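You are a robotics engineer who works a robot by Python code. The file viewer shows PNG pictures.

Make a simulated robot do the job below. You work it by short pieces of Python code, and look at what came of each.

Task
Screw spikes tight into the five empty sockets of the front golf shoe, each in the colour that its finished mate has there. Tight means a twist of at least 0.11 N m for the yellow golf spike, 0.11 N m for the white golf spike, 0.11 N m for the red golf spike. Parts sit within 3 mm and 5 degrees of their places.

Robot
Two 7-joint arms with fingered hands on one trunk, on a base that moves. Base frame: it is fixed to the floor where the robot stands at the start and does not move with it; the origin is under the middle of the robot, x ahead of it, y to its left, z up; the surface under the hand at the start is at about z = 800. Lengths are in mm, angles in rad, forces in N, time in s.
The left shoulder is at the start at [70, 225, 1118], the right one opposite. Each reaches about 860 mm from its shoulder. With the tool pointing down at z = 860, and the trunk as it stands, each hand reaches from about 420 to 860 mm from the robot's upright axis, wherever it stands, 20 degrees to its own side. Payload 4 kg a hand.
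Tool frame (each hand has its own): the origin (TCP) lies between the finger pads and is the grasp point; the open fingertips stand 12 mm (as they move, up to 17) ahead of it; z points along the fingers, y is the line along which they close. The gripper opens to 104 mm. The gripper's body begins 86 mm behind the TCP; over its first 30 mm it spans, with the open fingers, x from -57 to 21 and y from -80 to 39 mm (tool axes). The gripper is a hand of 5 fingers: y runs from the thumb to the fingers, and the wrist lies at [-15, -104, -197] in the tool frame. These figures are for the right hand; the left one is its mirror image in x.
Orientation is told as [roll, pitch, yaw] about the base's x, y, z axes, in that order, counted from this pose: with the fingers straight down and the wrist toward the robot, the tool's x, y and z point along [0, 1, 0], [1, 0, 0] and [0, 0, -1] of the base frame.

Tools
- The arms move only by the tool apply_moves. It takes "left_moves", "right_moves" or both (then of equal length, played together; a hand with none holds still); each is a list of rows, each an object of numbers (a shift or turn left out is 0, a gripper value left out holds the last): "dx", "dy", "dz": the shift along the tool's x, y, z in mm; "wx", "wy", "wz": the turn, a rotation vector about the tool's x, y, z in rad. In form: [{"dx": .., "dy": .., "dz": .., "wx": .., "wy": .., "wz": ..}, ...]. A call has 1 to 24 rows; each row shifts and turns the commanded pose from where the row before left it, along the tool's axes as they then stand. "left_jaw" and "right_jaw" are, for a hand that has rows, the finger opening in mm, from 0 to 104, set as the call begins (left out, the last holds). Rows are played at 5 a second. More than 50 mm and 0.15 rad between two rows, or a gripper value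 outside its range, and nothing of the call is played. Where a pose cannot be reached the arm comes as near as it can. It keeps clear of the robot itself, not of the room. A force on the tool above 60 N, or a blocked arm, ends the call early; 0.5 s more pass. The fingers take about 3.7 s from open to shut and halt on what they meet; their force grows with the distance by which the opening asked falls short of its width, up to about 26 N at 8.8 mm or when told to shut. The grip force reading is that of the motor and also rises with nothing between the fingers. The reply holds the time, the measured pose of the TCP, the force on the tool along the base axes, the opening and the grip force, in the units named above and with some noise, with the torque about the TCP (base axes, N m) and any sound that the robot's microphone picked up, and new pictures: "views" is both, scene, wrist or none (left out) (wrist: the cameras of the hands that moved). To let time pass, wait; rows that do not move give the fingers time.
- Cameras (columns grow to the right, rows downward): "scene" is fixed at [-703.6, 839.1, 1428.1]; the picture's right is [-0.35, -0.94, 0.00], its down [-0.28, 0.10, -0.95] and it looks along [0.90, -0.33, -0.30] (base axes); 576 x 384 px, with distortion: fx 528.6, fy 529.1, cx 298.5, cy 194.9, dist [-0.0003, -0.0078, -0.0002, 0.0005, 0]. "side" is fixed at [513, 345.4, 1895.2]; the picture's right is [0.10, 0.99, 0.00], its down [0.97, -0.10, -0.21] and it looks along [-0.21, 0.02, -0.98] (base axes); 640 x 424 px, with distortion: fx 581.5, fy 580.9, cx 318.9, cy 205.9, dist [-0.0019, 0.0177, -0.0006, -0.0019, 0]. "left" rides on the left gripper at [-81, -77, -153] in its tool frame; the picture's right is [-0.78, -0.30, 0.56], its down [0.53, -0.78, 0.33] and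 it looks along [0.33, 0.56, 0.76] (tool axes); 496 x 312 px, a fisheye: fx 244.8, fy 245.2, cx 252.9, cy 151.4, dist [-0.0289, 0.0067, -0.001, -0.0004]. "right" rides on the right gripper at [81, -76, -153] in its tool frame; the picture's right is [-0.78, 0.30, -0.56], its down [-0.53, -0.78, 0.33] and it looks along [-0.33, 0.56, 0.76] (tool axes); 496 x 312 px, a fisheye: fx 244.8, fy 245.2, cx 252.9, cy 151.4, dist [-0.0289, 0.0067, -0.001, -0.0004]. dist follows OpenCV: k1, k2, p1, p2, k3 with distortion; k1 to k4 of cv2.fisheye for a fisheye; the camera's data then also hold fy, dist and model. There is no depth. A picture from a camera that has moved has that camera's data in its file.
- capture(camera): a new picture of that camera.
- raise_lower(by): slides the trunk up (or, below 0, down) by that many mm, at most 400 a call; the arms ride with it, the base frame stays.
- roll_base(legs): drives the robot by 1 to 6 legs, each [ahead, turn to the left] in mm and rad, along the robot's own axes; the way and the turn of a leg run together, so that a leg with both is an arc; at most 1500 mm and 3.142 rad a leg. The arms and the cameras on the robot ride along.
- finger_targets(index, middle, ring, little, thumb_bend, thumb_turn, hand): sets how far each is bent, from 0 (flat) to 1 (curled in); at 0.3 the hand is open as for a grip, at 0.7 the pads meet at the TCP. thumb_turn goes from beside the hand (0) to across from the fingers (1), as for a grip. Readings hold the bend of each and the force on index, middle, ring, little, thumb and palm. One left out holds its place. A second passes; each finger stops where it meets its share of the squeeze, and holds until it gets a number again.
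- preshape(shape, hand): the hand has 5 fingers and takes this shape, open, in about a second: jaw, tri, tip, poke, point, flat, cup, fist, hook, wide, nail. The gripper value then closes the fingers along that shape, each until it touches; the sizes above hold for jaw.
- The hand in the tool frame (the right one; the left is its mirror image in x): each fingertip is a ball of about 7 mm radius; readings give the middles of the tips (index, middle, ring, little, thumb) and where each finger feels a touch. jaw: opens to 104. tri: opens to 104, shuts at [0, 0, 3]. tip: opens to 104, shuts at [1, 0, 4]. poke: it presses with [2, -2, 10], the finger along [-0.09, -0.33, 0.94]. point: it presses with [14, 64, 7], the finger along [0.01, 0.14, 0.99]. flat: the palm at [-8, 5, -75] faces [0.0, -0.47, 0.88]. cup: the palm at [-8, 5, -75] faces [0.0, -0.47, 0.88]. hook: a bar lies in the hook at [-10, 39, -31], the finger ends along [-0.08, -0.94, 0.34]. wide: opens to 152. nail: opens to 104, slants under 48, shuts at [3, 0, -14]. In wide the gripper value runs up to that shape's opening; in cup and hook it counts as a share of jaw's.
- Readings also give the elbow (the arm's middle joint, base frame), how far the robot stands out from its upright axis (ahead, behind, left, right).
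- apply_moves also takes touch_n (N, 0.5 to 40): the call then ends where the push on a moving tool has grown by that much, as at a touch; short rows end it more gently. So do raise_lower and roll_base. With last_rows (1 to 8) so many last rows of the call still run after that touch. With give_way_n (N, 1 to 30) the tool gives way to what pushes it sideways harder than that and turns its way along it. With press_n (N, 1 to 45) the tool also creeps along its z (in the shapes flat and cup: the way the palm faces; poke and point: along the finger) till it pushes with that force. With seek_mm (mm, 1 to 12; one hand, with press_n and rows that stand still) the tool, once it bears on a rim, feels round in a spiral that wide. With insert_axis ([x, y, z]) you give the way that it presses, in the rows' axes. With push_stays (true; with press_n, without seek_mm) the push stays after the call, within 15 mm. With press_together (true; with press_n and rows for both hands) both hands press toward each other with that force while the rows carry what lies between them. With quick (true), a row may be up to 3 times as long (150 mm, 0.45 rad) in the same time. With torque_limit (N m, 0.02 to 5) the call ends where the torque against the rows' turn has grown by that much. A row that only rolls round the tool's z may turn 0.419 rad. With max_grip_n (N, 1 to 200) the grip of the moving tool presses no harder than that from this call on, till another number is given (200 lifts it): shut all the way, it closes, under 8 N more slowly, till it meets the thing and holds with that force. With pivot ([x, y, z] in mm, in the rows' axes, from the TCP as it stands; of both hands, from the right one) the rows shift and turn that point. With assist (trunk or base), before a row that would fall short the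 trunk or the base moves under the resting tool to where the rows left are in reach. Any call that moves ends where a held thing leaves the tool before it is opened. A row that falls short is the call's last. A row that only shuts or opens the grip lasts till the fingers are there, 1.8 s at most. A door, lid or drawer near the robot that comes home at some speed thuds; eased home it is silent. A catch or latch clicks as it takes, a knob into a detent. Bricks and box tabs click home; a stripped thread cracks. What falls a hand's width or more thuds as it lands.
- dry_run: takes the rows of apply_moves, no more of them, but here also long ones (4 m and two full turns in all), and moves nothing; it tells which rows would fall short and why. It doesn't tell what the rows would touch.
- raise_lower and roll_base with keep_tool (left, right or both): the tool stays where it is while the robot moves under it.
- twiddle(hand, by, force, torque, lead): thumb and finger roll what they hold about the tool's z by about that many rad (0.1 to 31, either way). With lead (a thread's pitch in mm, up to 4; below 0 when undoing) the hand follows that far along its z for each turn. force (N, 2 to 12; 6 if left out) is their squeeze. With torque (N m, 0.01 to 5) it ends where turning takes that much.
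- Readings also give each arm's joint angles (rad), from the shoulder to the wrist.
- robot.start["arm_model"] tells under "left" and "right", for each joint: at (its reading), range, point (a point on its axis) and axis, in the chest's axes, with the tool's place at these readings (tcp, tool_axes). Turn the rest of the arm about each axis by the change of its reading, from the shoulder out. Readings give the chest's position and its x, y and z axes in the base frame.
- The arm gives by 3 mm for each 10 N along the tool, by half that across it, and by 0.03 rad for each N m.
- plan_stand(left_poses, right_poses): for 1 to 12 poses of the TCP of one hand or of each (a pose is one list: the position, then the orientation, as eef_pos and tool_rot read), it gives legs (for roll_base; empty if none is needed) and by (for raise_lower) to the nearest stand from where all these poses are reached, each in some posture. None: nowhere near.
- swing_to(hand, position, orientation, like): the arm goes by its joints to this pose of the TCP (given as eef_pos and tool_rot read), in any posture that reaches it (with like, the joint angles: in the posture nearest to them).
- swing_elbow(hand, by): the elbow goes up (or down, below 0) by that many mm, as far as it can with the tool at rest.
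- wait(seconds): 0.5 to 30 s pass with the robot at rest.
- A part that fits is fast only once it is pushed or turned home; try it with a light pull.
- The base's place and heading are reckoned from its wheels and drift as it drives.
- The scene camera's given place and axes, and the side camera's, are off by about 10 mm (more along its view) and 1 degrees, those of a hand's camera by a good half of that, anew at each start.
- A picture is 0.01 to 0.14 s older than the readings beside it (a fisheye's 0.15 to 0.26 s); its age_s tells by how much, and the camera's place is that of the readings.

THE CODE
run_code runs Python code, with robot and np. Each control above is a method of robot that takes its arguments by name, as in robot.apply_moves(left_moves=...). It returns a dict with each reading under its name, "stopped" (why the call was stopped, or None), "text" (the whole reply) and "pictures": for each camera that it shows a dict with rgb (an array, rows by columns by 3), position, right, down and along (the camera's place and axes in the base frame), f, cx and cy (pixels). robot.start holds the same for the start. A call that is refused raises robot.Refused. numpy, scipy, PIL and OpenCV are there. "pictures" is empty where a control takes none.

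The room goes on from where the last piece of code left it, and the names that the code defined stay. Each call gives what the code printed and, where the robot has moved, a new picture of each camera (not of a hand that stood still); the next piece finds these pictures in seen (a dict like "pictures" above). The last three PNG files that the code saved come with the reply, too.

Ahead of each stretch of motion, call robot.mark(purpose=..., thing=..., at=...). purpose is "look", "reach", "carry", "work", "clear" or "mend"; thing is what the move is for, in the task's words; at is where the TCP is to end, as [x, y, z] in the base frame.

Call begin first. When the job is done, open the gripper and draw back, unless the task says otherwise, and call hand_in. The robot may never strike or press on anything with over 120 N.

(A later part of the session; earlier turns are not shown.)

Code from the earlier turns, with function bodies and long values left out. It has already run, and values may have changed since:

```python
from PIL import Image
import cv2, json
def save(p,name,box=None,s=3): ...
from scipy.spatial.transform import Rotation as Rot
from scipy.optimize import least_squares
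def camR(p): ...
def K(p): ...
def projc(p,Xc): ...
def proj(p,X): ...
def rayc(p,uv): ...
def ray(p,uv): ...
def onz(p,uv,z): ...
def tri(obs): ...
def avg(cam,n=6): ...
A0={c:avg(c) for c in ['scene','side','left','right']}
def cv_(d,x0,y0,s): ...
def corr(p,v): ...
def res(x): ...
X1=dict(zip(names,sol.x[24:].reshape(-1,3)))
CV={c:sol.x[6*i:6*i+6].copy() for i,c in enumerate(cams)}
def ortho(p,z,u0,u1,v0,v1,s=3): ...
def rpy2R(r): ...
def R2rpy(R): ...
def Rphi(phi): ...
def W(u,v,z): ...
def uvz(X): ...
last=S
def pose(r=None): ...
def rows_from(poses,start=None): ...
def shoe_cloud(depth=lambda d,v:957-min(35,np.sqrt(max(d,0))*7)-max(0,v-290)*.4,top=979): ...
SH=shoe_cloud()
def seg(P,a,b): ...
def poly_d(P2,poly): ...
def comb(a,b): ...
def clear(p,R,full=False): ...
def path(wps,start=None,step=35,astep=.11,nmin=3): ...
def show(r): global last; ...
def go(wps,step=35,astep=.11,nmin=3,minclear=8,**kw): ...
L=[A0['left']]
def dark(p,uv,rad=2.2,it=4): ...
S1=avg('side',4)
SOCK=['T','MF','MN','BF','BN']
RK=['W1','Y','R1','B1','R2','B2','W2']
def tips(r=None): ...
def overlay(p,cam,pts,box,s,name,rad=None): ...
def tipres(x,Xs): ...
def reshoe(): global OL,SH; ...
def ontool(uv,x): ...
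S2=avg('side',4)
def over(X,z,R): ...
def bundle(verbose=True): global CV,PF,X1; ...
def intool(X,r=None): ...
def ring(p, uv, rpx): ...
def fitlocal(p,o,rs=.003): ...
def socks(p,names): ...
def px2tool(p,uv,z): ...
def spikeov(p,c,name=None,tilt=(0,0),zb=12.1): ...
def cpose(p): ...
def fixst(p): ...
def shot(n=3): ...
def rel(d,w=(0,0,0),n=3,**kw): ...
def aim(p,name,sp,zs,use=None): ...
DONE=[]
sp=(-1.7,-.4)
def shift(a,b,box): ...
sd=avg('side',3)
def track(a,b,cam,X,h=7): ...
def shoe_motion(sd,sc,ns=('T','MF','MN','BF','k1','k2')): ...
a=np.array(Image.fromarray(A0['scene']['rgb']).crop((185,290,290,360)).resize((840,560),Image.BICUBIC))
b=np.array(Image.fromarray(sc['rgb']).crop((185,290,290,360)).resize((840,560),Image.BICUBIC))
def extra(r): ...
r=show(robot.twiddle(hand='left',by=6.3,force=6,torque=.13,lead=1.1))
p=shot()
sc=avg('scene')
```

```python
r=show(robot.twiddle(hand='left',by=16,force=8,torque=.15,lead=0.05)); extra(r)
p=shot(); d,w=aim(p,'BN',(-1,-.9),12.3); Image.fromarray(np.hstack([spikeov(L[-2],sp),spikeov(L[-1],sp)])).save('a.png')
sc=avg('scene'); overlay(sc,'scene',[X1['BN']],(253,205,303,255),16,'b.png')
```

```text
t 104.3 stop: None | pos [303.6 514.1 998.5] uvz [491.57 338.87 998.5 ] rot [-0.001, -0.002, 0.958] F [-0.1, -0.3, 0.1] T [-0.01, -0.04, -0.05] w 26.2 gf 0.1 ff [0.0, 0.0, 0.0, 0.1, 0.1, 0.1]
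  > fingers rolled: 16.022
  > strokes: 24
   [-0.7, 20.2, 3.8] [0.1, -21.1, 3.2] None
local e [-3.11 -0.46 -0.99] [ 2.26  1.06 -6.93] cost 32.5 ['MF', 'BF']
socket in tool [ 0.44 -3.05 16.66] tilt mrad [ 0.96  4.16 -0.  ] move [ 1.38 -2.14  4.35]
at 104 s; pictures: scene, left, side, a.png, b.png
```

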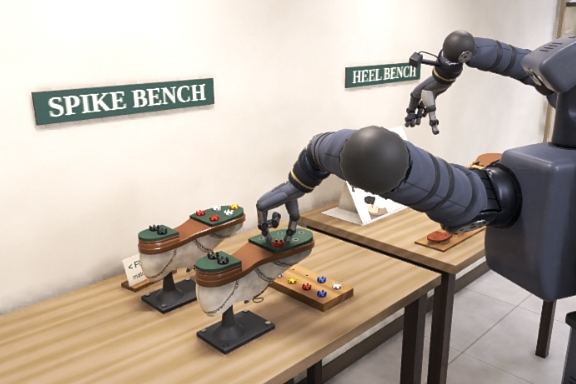

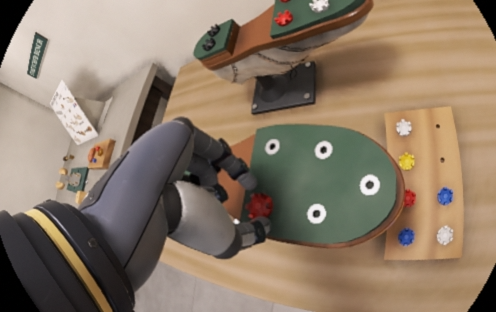

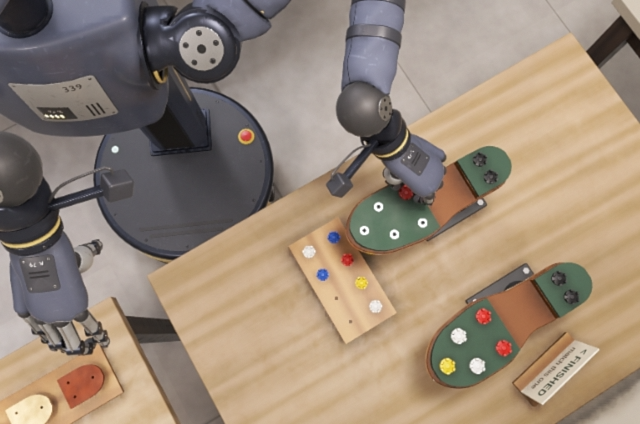

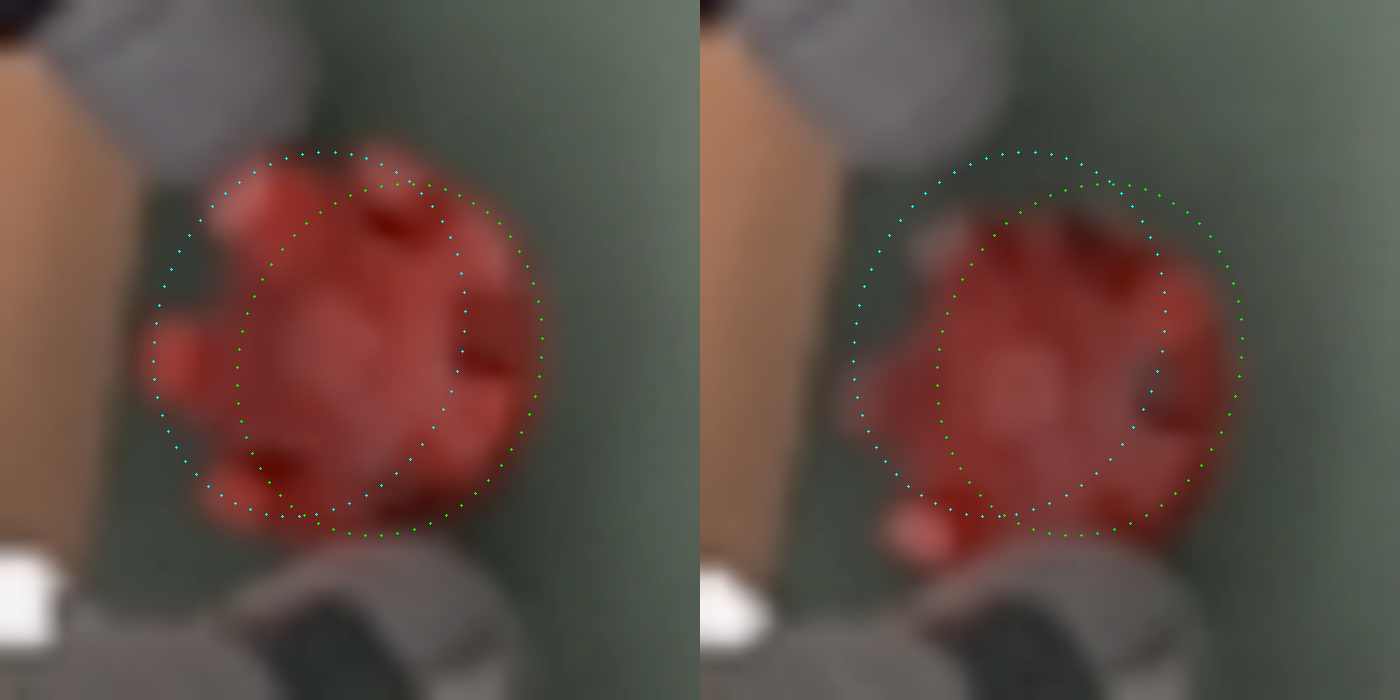

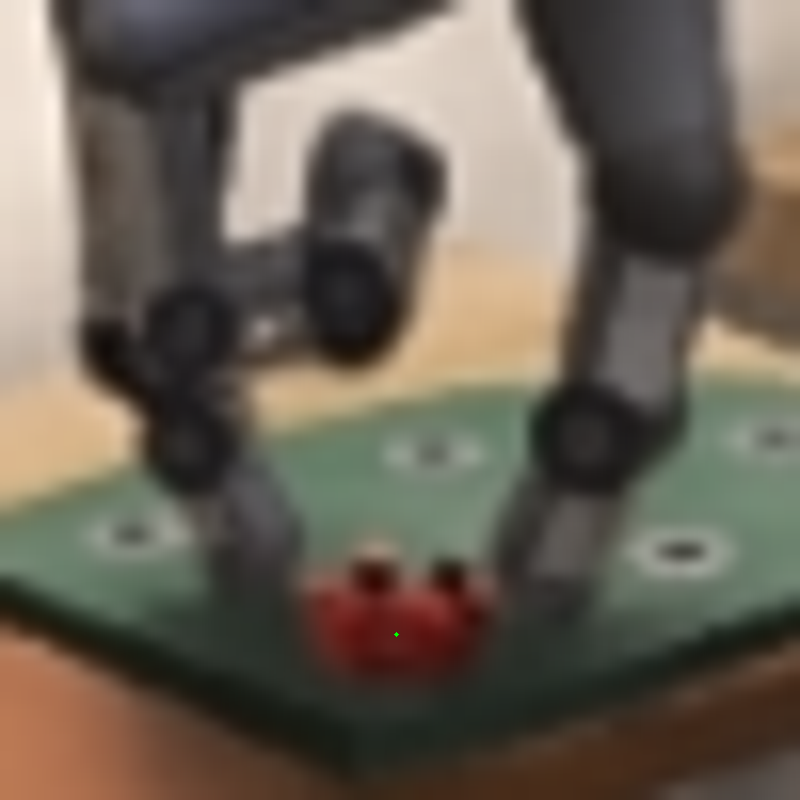

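```python
XS={n:X1[n].copy() for n in SOCK+['k1','k2']}   # shoe points as at the start
PIV=W(519,440,940)
def shoeT(e,X): return Rot.from_rotvec(e[3:]).apply(X-PIV)+PIV+e[:3]
def findrings(p,rpx,guess):
    g=p['rgb'].astype(np.float32).min(2); out={}
    for n,uv in guess.items():
        r=rpx[n] if isinstance(rpx,dict) else rpx
        k=int(np.ceil(1.6*r)); yy,xx=np.mgrid[-k:k+1,-k:k+1]; d=np.hypot(xx,yy); t=((d<r)&(d>.38*r)).astype(np.float32); t=cv2.GaussianBlur(t,(0,0),.8)
        m=cv2.matchTemplate(g,t,cv2.TM_CCOEFF_NORMED); x,y=np.round(uv).astype(int)-k; h=int(2*r)
        sub=m[max(0,y-h):y+h+1,max(0,x-h):x+h+1]
        if sub.size==0 or sub.max()<.72: continue
        j,i=np.unravel_index(sub.argmax(),sub.shape); c=ring(p,(max(0,x-h)+i+k,max(0,y-h)+j+k),r)
        if c is not None: out[n]=c
    return out
def socks(p,names,cam='left'):
    q=corr(p,CV[cam])
    return findrings(p,{n:7.3*p['f']/np.linalg.norm(X1[n]-q['position']) for n in names},{n:proj(q,X1[n])[0] for n in names})
SE=np.zeros(6)
def shoefit(p=None,upd=True,extra_obs=()):
    global SE,SH
    sd=avg('side',3); sc=avg('scene',3); obs=list(extra_obs)
    free=[n for n in SOCK if n not in DONE]
    for n,uv in socks(sd,free,'side').items(): obs.append((corr(sd,CV['side']),n,uv,.12))
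    for n in('k1','k2'):
        for cam,a,b in(('side',A0['side'],sd),('scene',A0['scene'],sc)):
            try:
                uv,s,cc=track(a,b,cam,XS[n],9)
                if cc>.9: obs.append((corr(b,CV[cam]),n,uv+s,.2))
            except Exception: pass
    ol={} if p is None else socks(p,free)
    def res(x):
        out=[(proj(q,shoeT(x,XS[n]))[0]-uv)/s for q,n,uv,s in obs]
        if ol:
            t0=pose(p['st'])[0]; q=corr(p,CV['left'])
            out+=[(proj(q,Rot.from_rotvec(x[9:]).apply(shoeT(x[:6],XS[n])-t0)+t0+x[6:9])[0]-uv)/.15 for n,uv in ol.items()]
        return np.concatenate(out+[x[:3]/20,x[3:6]/[.05,.05,.2],x[6:9]/.8,x[9:]/.0015])
    def shoeT(e,X): return Rot.from_rotvec(e[3:6]).apply(X-PIV)+PIV+e[:3]
    s=least_squares(res,np.r_[SE,np.zeros(6)],x_scale='jac'); e=s.x[:6]
    print('shoe duvz',uvz(e[:3]),'rot uvz deg',np.degrees(uvz(e[3:])),'cost',round(s.cost,1),[o[1] for o in obs],list(ol))
    if upd:
        SE=e
        for n in XS: X1[n]=shoeT(e,XS[n])
        SH=shoeT(e,SH0)
    return sd,sc
reshoe(); SH0=shoe_cloud(lambda d,v:961-min(35,np.sqrt(max(d,0))*7)-max(0,v-290)*.4,983)
DONE=['BN']
sd,sc=shoefit(L[-1])
for n in XS: print(n,uvz(X1[n]),uvz(X1[n]-XS[n]))
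d,w=aim(L[-1],'BN',(-.5,-.7),12.3)
Image.fromarray(np.hstack([Image.fromarray(x['rgb']).crop((185,215,325,360)).resize((840,870),Image.BICUBIC) for x in(A0['scene'],sc)])).save('a.png')
```

```text
shoe duvz [0.27 1.23 0.1 ] rot uvz deg [-0.19  0.26 -2.26] cost 5.6 ['T', 'MF', 'MN', 'BF', 'k1', 'k1', 'k2', 'k2'] ['T', 'MF', 'MN', 'BF']
T [507.46 248.19 983.44] [-7.15  1.69  0.76]
MF [537.88 286.92 983.19] [-5.6   0.52  0.49]
MN [485.88 289.06 983.42] [-5.55  2.57  0.73]
BF [545.51 336.9  982.99] [-3.63  0.26  0.3 ]
BN [489.11 339.23 983.26] [-3.58  2.48  0.56]
k1 [538.04 474.18 986.41] [ 1.79  0.67 -0.09]
k2 [504.24 475.26 986.7 ] [1.81 2.   0.06]
local e [ 1.01 -0.08 -0.15] [ 0.16 -0.21  1.05] cost 1.3 ['T', 'MF', 'MN', 'BF']
socket in tool [ 1.17 -2.23 15.25] tilt mrad [ 1.96  1.92 -0.  ] move [ 1.65 -1.5   2.95]
at 104 s; pictures: a.png
```

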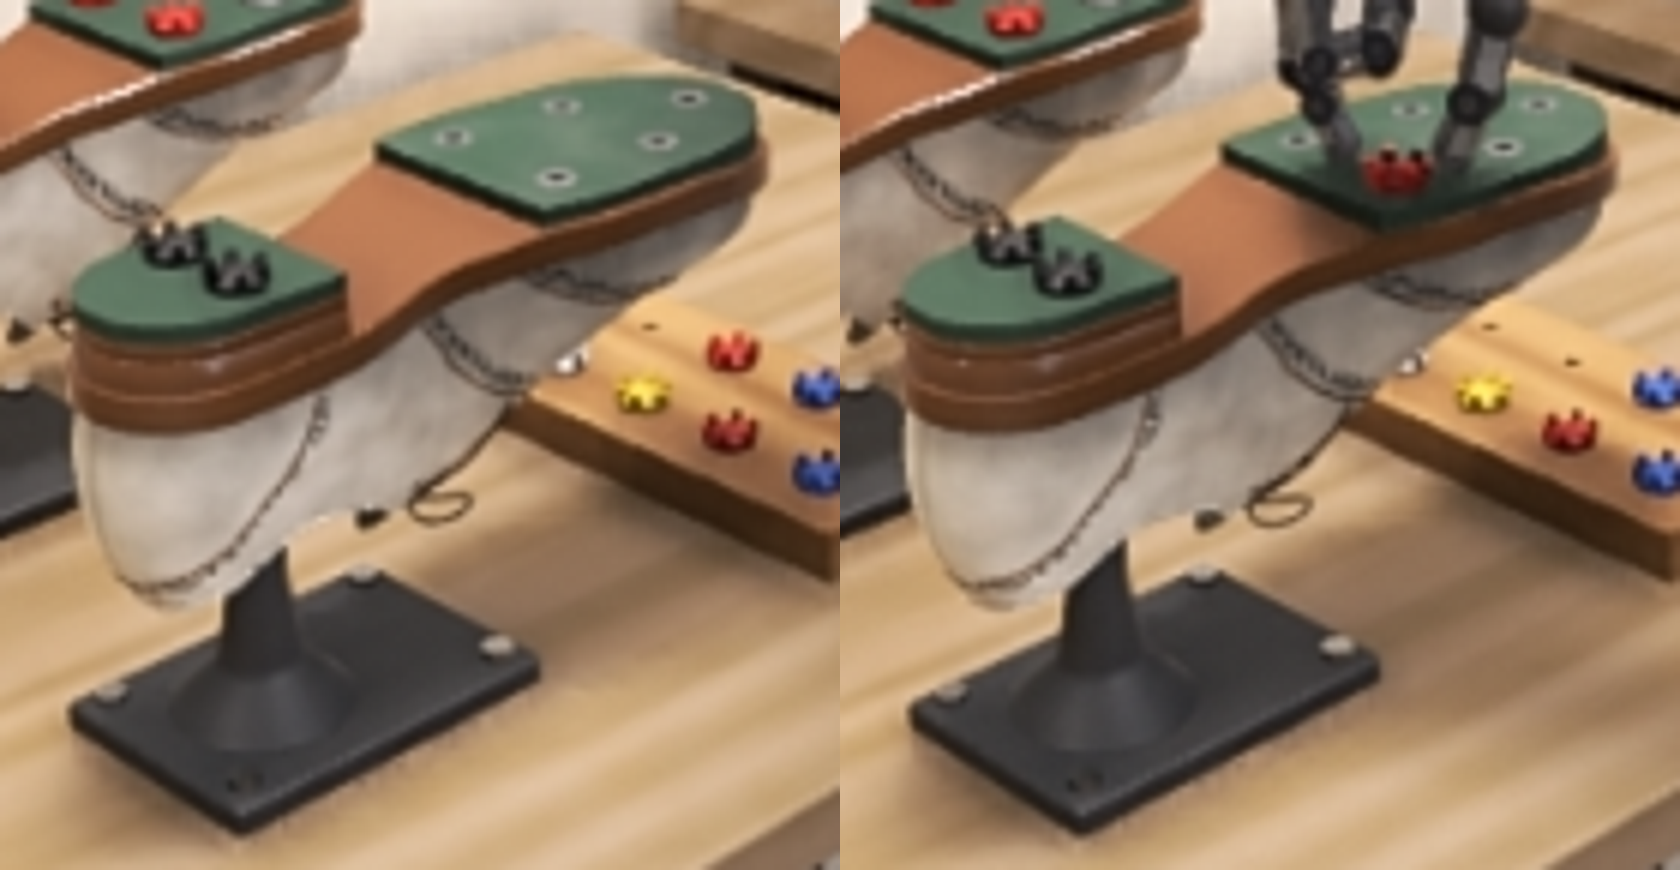

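```python
Image.fromarray(np.hstack([spikeov(L[-2],(-2.03,-1.5),zb=13.3),spikeov(L[-1],(1.17,-2.23),zb=15.25)])).save('a.png')
def ringov(p,cam,Xs,box,s,hs=(0,9)):
    q=corr(p,CV[cam]); im=np.array(Image.fromarray(p['rgb']).crop(box).resize(((box[2]-box[0])*s,(box[3]-box[1])*s),Image.BICUBIC)); im=(255*(im/255.)**.7).astype(np.uint8)
    a=np.linspace(0,2*np.pi,30)
    for X in Xs:
        for h in hs:
            for uv in (proj(q,X+np.c_[11*np.cos(a),11*np.sin(a),0*a+h])+.5-box[:2])*s: cv2.circle(im,tuple(int(round(x)) for x in uv),1,(0,255,0) if h==0 else (0,255,255),-1)
    return im
Image.fromarray(ringov(sc,'scene',[X1['BN']]+[np.r_[X1[n][:2],X1['H'][2]] for n in('Y','R1','B1')],(262,228,332,302),14)).save('b.png')
```

```text
at 104 s; pictures: a.png, b.png
```

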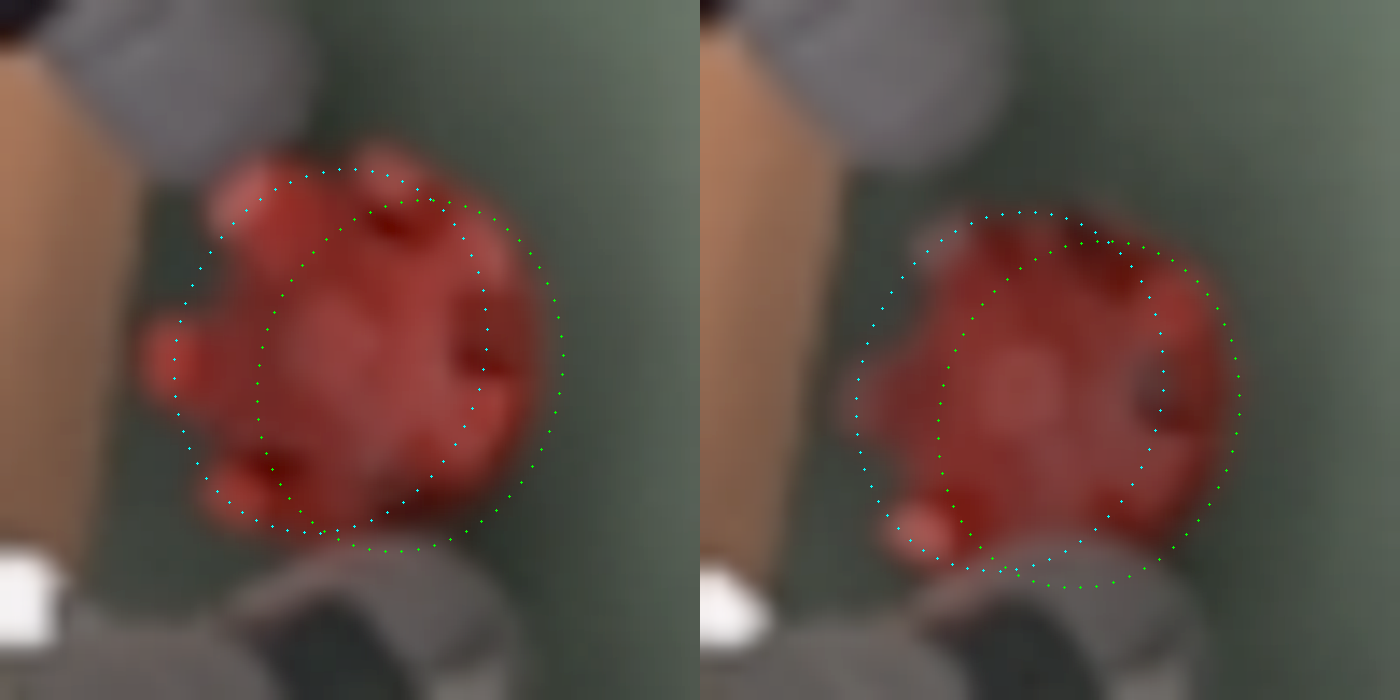

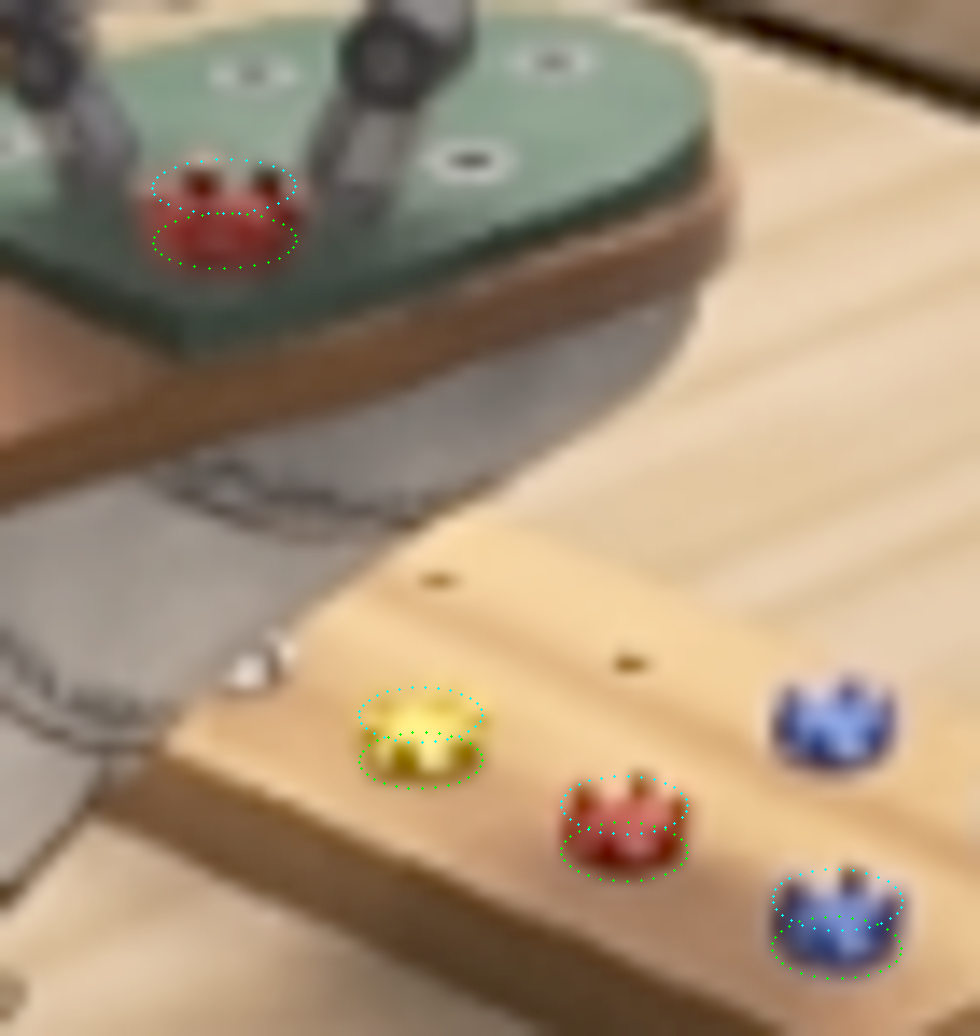

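```python
r=show(robot.apply_moves(left_moves=[dict(dx=1.6,dy=-1.3,dz=2.4),{},{},{}]))
p=shot(); d,w=aim(p,'BN',(-.5,-.8),12.6); extra(r)
```

```text
t 105.2 stop: None | pos [303.1 513.1 996.6] uvz [490.7  338.17 996.6 ] rot [-0.001, -0.002, 0.958] F [0.4, -0.2, 0.2] T [0.02, 0.03, -0.04] w 26.0 gf 0.1 ff [0.1, 0.0, 0.0, 0.0, 0.1, 0.0]
local e [0.53 0.58 0.19] [ 0.26 -0.05 -0.24] cost 0.9 ['T', 'MF', 'MN', 'BF']
socket in tool [ 0.59 -0.79 12.63] tilt mrad [ 1.61  1.62 -0.  ] move [1.07 0.03 0.03]
  > left joints allow a turn about the tool's z of: [2.967, -2.443]
   [0.1, 20.1, 3.9] [0.1, -21.1, 3.2] None
at 105 s; pictures: scene, side
```

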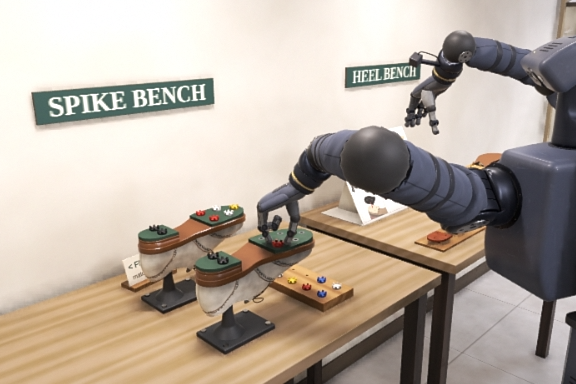

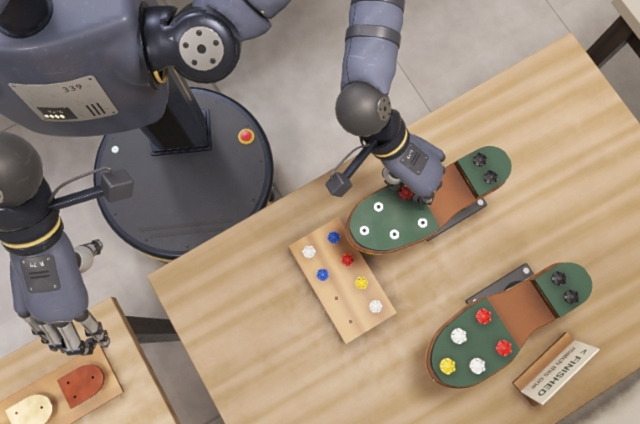

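```python
r=show(robot.apply_moves(left_moves=[dict(dx=.6),{},{},{},{}],left_jaw=0,max_grip_n=14)); extra(r)
p=shot(); d,w=aim(p,'BN',(-.5,-.8),12.6)
Image.fromarray(np.hstack([spikeov(L[-2],(0,-.8),zb=12.6),spikeov(L[-1],(0,-.8),zb=12.6)])).save('a.png')
print([k for k in r if 'mean' in k])
```

```text
t 107.2 stop: None | pos [302.7 513.8 997.6] uvz [490.63 338.97 997.6 ] rot [-0.001, -0.002, 0.958] F [2.9, 2.8, 2.5] T [0.0, -0.01, -0.08] w 15.5 gf 5.2 ff [7.0, 0.0, 0.0, 0.0, 4.7, 0.0]
  > left joints allow a turn about the tool's z of: [2.967, -2.443]
   [-0.4, 14.8, 5.1] [-0.7, -15.7, 3.2] [[0.6, 11.2, 5.7], None, None, None, [0.4, -12.0, 5.7]]
local e [-1.1  -1.65 -0.02] [ 0.3  -0.38 -0.01] cost 2.0 ['T', 'MF', 'MN', 'BF']
socket in tool [ 0.19 -1.45 13.53] tilt mrad [ 0.89  2.38 -0.  ] move [ 0.66 -0.64  0.93]
['left_mean force', 'right_mean force']
at 107 s; pictures: scene, left, side, a.png
```

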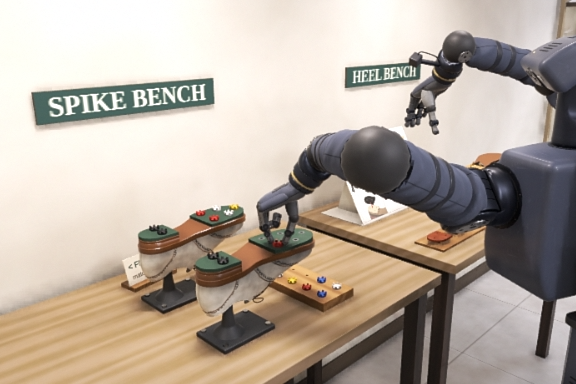

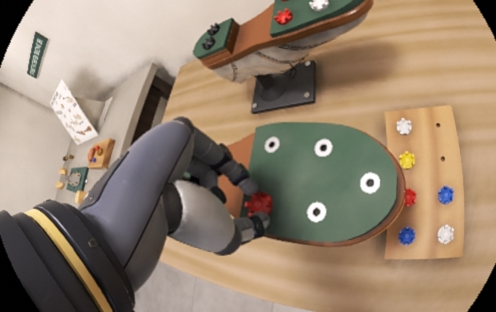

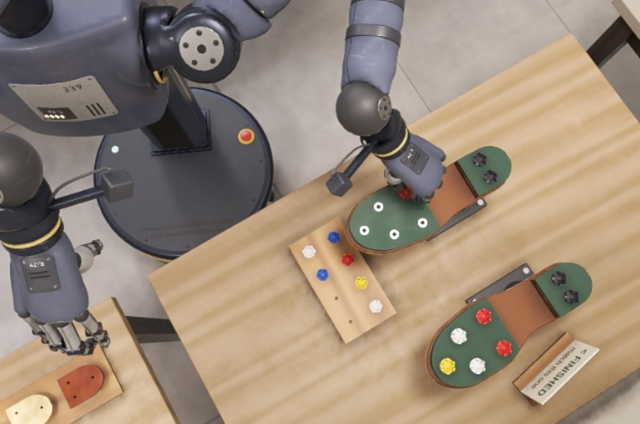

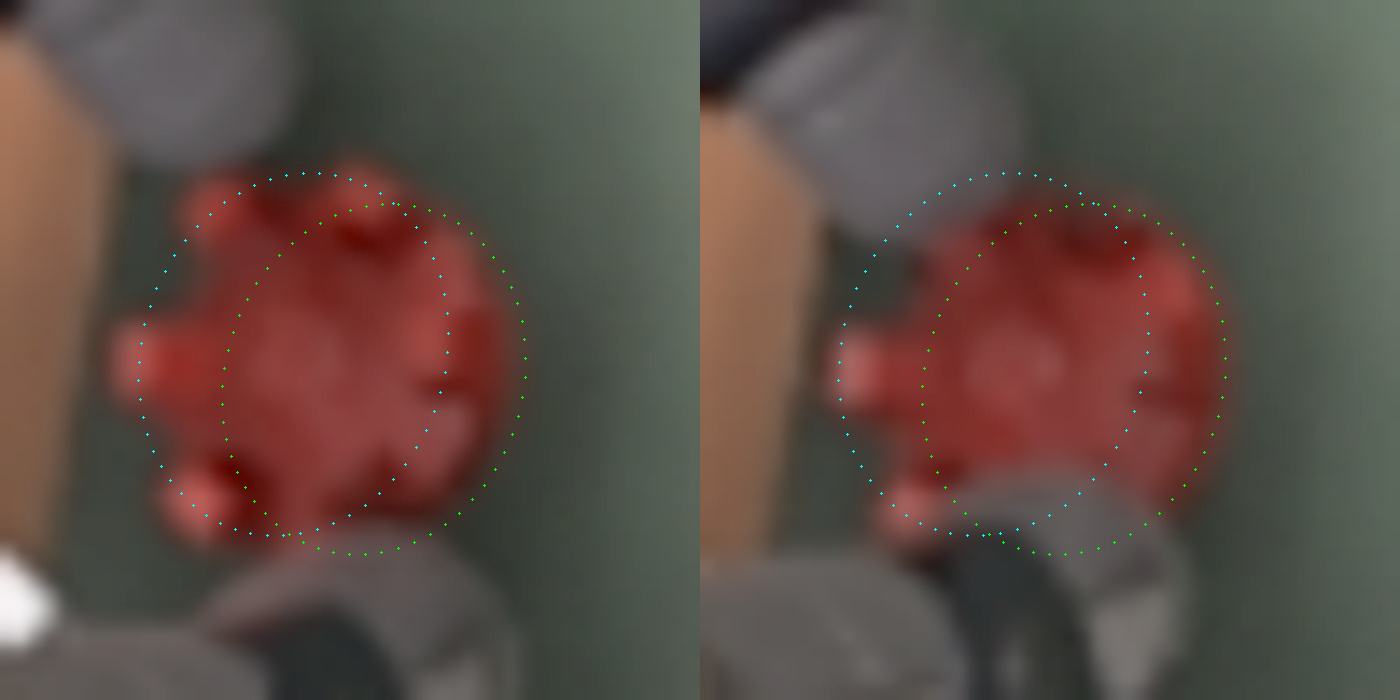

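```python
r=show(robot.apply_moves(left_moves=[dict(dy=-.5),{},{}]+[dict(wz=.03)]*12,left_jaw=0,max_grip_n=14,press_n=5,torque_limit=.17,pivot=[0,-.8,0])); extra(r)
p=shot(); sd,sc=shoefit(p); d,w=aim(p,'BN',(-.5,-.8),12.6)
Image.fromarray(np.hstack([spikeov(L[-2],(0,-.8),zb=12.6),spikeov(L[-1],(0,-.8),zb=12.6)])).save('a.png')
```

```text
t 111.2 stop: None | pos [301.5 512.8 997.8] uvz [489.12 338.57 997.8 ] rot [0.002, -0.01, 0.606] F [0.8, 2.4, 3.3] T [-0.01, 0.03, 0.13] w 15.1 gf 5.6 ff [7.8, 0.1, 0.1, 0.1, 5.7, 0.0]
  > left joints allow a turn about the tool's z of: [2.618, -2.793]
   [-0.4, 14.8, 5.1] [-2.1, -15.6, 2.7] [[-0.9, 11.1, 5.6], None, None, None, [-0.5, -11.2, 6.2]]
shoe duvz [ 0.6   1.08 -0.16] rot uvz deg [ 0.09 -0.01 -2.6 ] cost 12.9 ['T', 'MF', 'MN', 'BF', 'k1', 'k1', 'k2', 'k2'] ['T', 'MF', 'MN', 'BF']
local e [ 1.18 -1.23  0.44] [ 0.18 -0.01 -4.19] cost 5.7 ['T', 'MF', 'MN', 'BF']
socket in tool [-0.64 -1.18 13.73] tilt mrad [ 7.47 -1.2   0.  ] move [-0.12 -0.28  1.14]
at 111 s; pictures: scene, left, side, a.png
```

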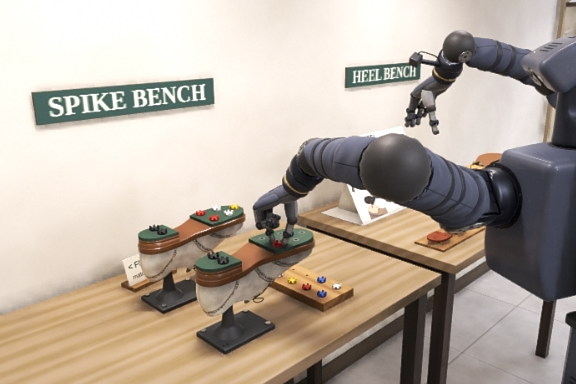

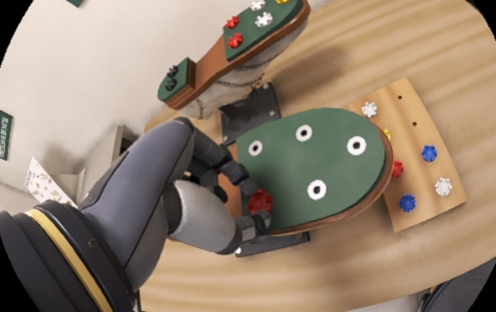

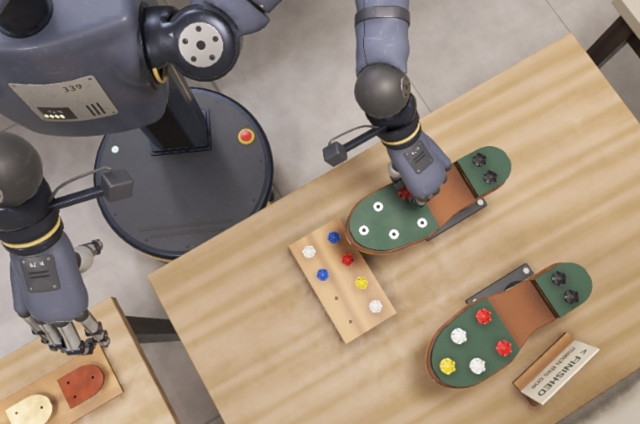

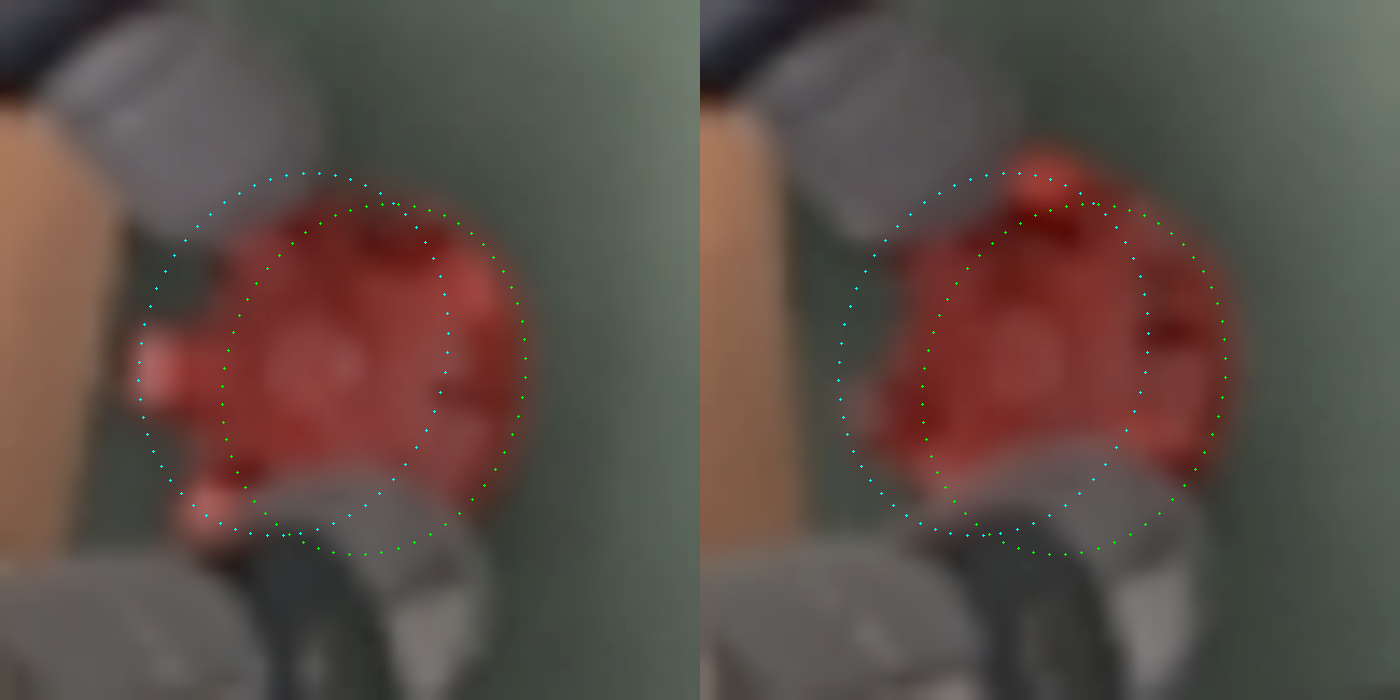

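```python
def torq(n=4):
    out=[]
    for i in range(n):
        r=robot.wait(seconds=.5); out.append(r['left_wrist_torque']+r['left_force']+[r['left_finger forces'][0],r['left_finger forces'][4]])
    global last; last=r
    out=np.array(out); print(out); print('mean Tz %.3f'%out[:,2].mean()); return out
o=torq(5); print(last['text'])
```

```text
[[-0.01 -0.01  0.13  1.1   3.    4.    8.1   6.2 ]
 [ 0.    0.01  0.11  1.7   2.    4.5   8.2   6.3 ]
 [ 0.    0.    0.15  0.5   2.2   4.5   8.3   6.2 ]
 [ 0.02  0.03  0.08  1.2   2.5   5.3   8.2   6.2 ]
 [-0.01  0.02  0.16  0.5   2.7   5.    8.1   6.3 ]]
mean Tz 0.126
clock: 113.7
left_eef_pos: [301.5, 512.8, 997.7]
left_tool_rot: [0.0, -0.01, 0.606]
left_force: [0.5, 2.7, 5.0]
left_mean force: [1.03, 2.58, 4.09]
left_wrist_torque: [-0.01, 0.02, 0.16]
left_gripper_width: 16.8
left_gripper_force: 5.8
left_shape: tip
left_bend: [0.63, 0.97, 0.98, 0.99, 0.62, 1.0]
left_finger forces: [8.1, 0.0, 0.0, 0.1, 6.3, 0.0]
left_fingertips: [[0.1, 14.6, 4.0], [7.4, -3.0, -53.3], [25.2, -6.3, -59.6], [37.5, -7.1, -66.2], [-1.0, -16.0, 1.8]]
left_touch: [[-0.8, 11.1, 5.3], -, -, -, [-1.5, -11.3, 6.3]]
left_joint angles: [0.981, 2.316, -0.998, 2.344, 1.405, -0.927, 0.935]
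left_elbow: [-103.7, 481.1, 1245.4]
right_eef_pos: [434.5, 80.6, 1187.8]
right_tool_rot: [0.0, 0.0, 0.0]
right_force: [0.4, 0.1, -0.2]
right_mean force: [0.32, 0.43, -0.38]
right_wrist_torque: [0.01, 0.0, -0.01]
right_gripper_width: 103.8
right_gripper_force: 0.1
right_shape: jaw
right_bend: [0.3, 0.3, 0.3, 0.3, 0.3, 0.97]
right_finger forces: [0.1, 0.0, 0.0, 0.0, 0.0, 0.0]
right_fingertips: [[5.9, 58.0, 2.6], [-11.8, 58.4, 4.3], [-28.3, 58.3, -0.1], [-43.2, 57.0, -18.6], [0.2, -59.3, 2.4]]
right_joint angles: [2.168, 0.087, -1.34, 1.609, -1.611, 1.799, -1.63]
right_elbow: [341.8, -235.7, 1307.5]
trunk travel left (down, up): [-613.0, 327.0]
robot x, y, heading: [-0.9, -0.3, 0.003]
stands out: [510.0, 270.0, 577.0, 308.0]
chest position: [-0.4, -0.1, 1118.1]
chest axes: [[1.0, 0.0, 0.0], [0.0, 1.0, -0.0002], [0.0, 0.0002, 1.0]]
at 114 s; pictures: scene, side
```

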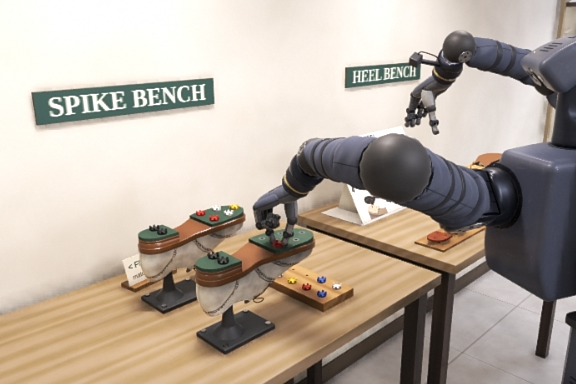

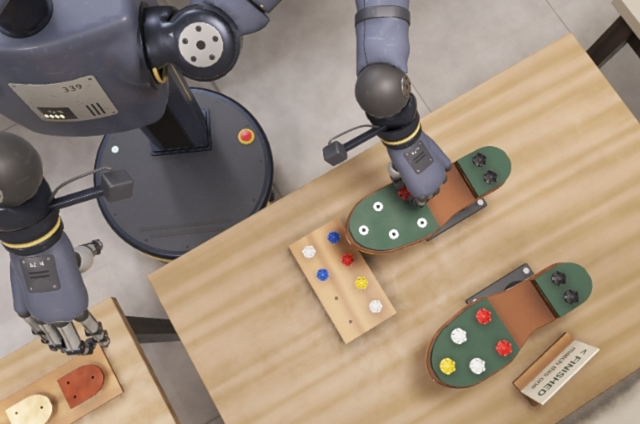

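```python
r=show(robot.apply_moves(left_moves=[dict(dy=-.4),{},{},{}]+[dict(wz=.03)]*7,left_jaw=12,max_grip_n=12,press_n=9,pivot=[-.5,-.8,0])); extra(r)
o=torq(4)
p=shot(); sd,sc=shoefit(p); d,w=aim(p,'BN',(-.5,-.8),12.6)
Image.fromarray(np.hstack([spikeov(L[-2],(0,-.8),zb=12.6),spikeov(L[-1],(0,-.8),zb=12.6)])).save('a.png')
```

```text
t 116.7 stop: None | pos [301.6 512.9 996.9] uvz [489.25 338.62 996.9 ] rot [0.006, -0.006, 0.402] F [1.8, 2.4, 9.3] T [0.02, 0.02, 0.19] w 15.0 gf 9.2 ff [13.1, 0.0, 0.0, 0.0, 11.9, 0.0]
  > left joints allow a turn about the tool's z of: [2.269, -2.967]
   [0.2, 14.8, 4.9] [-0.4, -15.9, 2.9] [[-1.4, 10.9, 4.6], None, None, None, [-0.6, -11.1, 5.1]]
[[-0.06  0.08  0.21  0.3   2.8   9.1  12.7  12.1 ]
 [-0.02  0.02  0.19  1.    2.3   8.3  11.3  10.4 ]
 [-0.03  0.01  0.2   1.5   2.8   8.5  11.6  10.7 ]
 [-0.02  0.05  0.14  1.3   1.4   8.2  12.7  12.7 ]]
mean Tz 0.185
shoe duvz [ 0.05  0.77 -0.1 ] rot uvz deg [ 0.03  0.11 -2.62] cost 5.2 ['T', 'MF', 'MN', 'BF', 'k1', 'k1', 'k2', 'k2'] ['T', 'MF', 'MN', 'BF']
local e [ 0.27 -1.15 -0.33] [-0.21 -0.19  0.54] cost 0.9 ['T', 'MF', 'MN', 'BF']
socket in tool [-0.29 -1.24 12.76] tilt mrad [ 5.56 -6.87  0.  ] move [ 0.29 -0.37  0.17]
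at 119 s; pictures: scene, left, side, a.png
```

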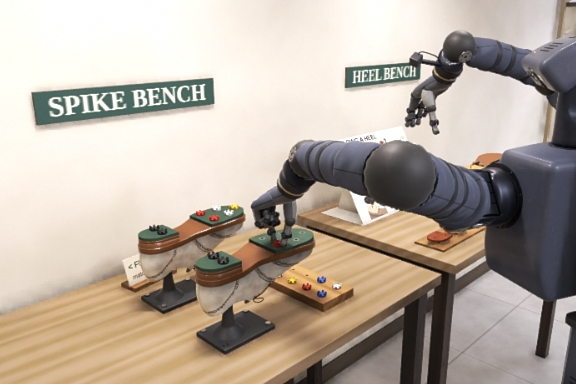

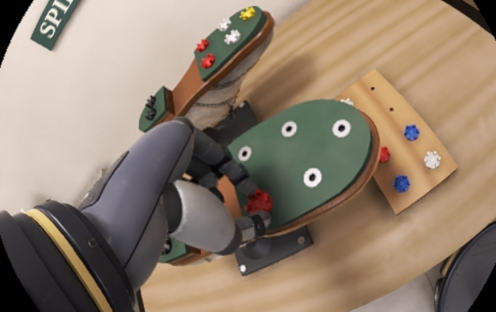

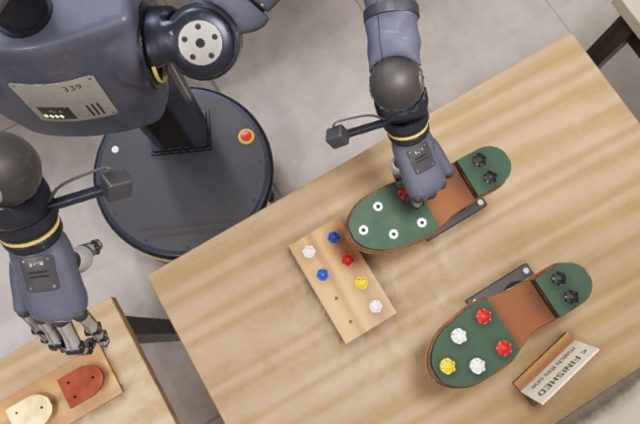

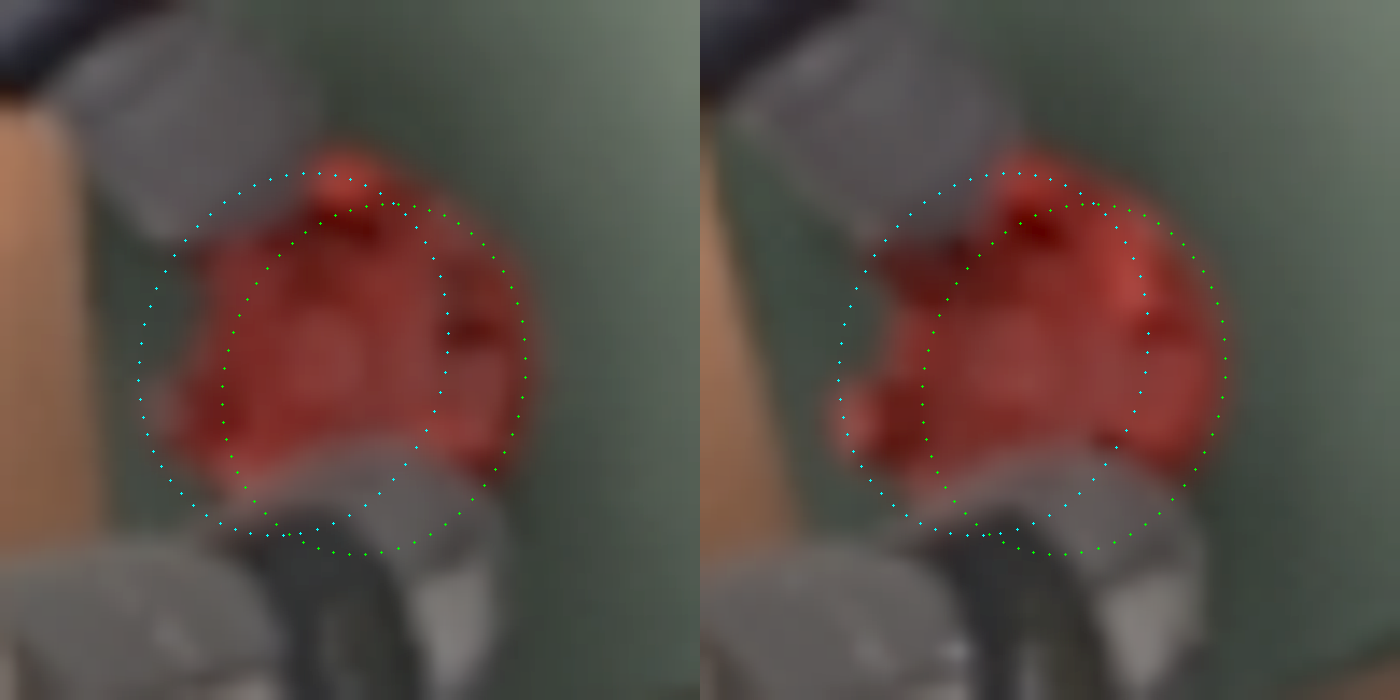

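```python
def release(jaw=34,up=22):
    p0,Rc=pose(); robot.mark(purpose='clear',thing=THING,at=[float(x) for x in np.round(p0+[0,0,up])])
    r=show(robot.apply_moves(left_moves=[dict(dz=-1.5),dict(dz=-1.5),dict(dz=-1),dict(dz=-6),dict(dz=-(up-10))],left_jaw=jaw)); extra(r); return r
THING='red golf spike'
r=release()
for phi in (60,70,75):
    Rg=Rphi(phi); t=uvz(X1['W1'])
    wps=[(W(545,300,1040),Rphi(22)),(W(632,215,1005),Rphi(55)),(W(640,203,900),Rphi(phi)),(W(t[0]+7,t[1]-2.5,846),Rg)]
    ps=path(wps); print(phi,[round(clear(*q)) for q in ps],[round(clear(np.r_[X1['W1'][:2],z],Rg)) for z in (834,845)],robot.dry_run(left_moves=rows_from(ps))['text'].split('\n')[0])
```

```text
t 120.2 stop: None | pos [ 301.9  511.6 1014.8] uvz [ 488.98  337.31 1014.8 ] rot [0.005, -0.004, 0.386] F [1.0, 0.4, 0.5] T [0.02, -0.01, -0.01] w 35.0 gf 0.1 ff [0.0, 0.0, 0.0, 0.1, 0.0, 0.1]
  > left joints allow a turn about the tool's z of: [2.269, -2.967]
   [0.2, 23.7, 4.1] [-0.5, -25.5, 3.1] None
60 [27, 37, 44, 47, 47, 43, 37, 29, 28, 32, 38, 42, 40, 32, 27] [20, 20] every row is in reach
70 [27, 37, 44, 47, 47, 43, 37, 29, 28, 32, 38, 41, 39, 31, 27] [22, 20] every row is in reach
75 [27, 36, 43, 46, 47, 45, 40, 33, 26, 30, 35, 39, 38, 35, 29, 27] [23, 20] every row is in reach
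at 120 s; pictures: scene, left, side
```

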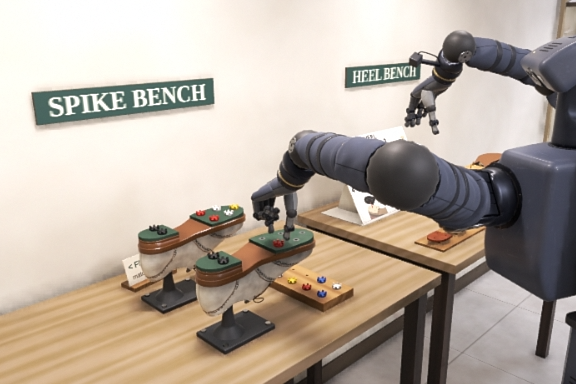

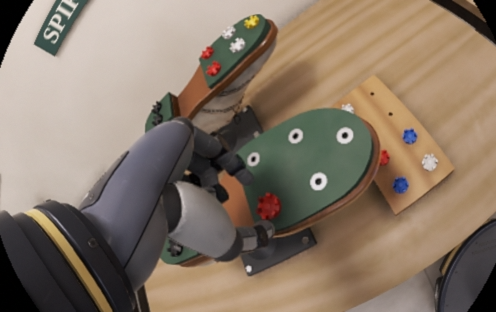

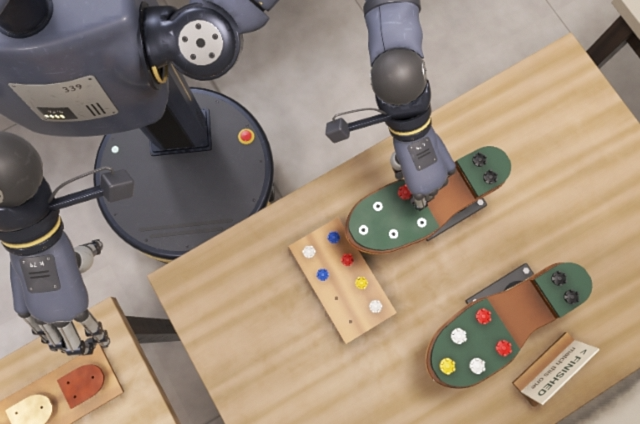

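```python
THING='white golf spike'
robot.mark(purpose='reach',thing=THING,at=[474,457,834])
def go(wps,step=35,astep=.11,nmin=3,minclear=8,still=0,**kw):
    ps=path(wps,step=step,astep=astep,nmin=nmin)
    c=min(clear(*q) for q in ps); print('rows',len(ps),'clear',round(c,1))
    assert c>minclear
    return show(robot.apply_moves(left_moves=rows_from(ps)+[{}]*still,**kw))
Rg=Rphi(60); t=uvz(X1['W1'])
r=go([(W(545,300,1035),Rphi(22)),(W(630,215,1005),Rphi(55)),(W(635,206,900),Rg),(W(t[0]+1,t[1],846),Rg)],still=1,views='both')
print(r['left_joint angles'])
p=shot(); overlay(p,'left',[X1[n] for n in RK+['H']],(0,0,496,312),3,'a.png'); overlay(p,'left',[X1[n] for n in ['W1','Y','H']]+[np.r_[X1['R2'][:2],X1['H'][2]]],(200,160,350,310),7,'b.png')
print(intool(X1['W1'],p['st']))
```

```text
rows 15 clear 21.0
t 123.7 stop: None | pos [475.3 458.8 844.5] uvz [624.12 216.52 844.5 ] rot [0.003, 0.006, 1.479] F [-0.6, -0.7, -0.4] T [0.02, -0.01, -0.01] w 34.9 gf 0.0 ff [0.1, 0.1, 0.0, 0.0, 0.0, 0.0]
[-0.857, 2.279, 0.298, 1.876, 1.306, -1.232, 2.388]
[ 2.9  -1.11 16.29]
at 124 s; pictures: scene, left, side, a.png, b.png
```

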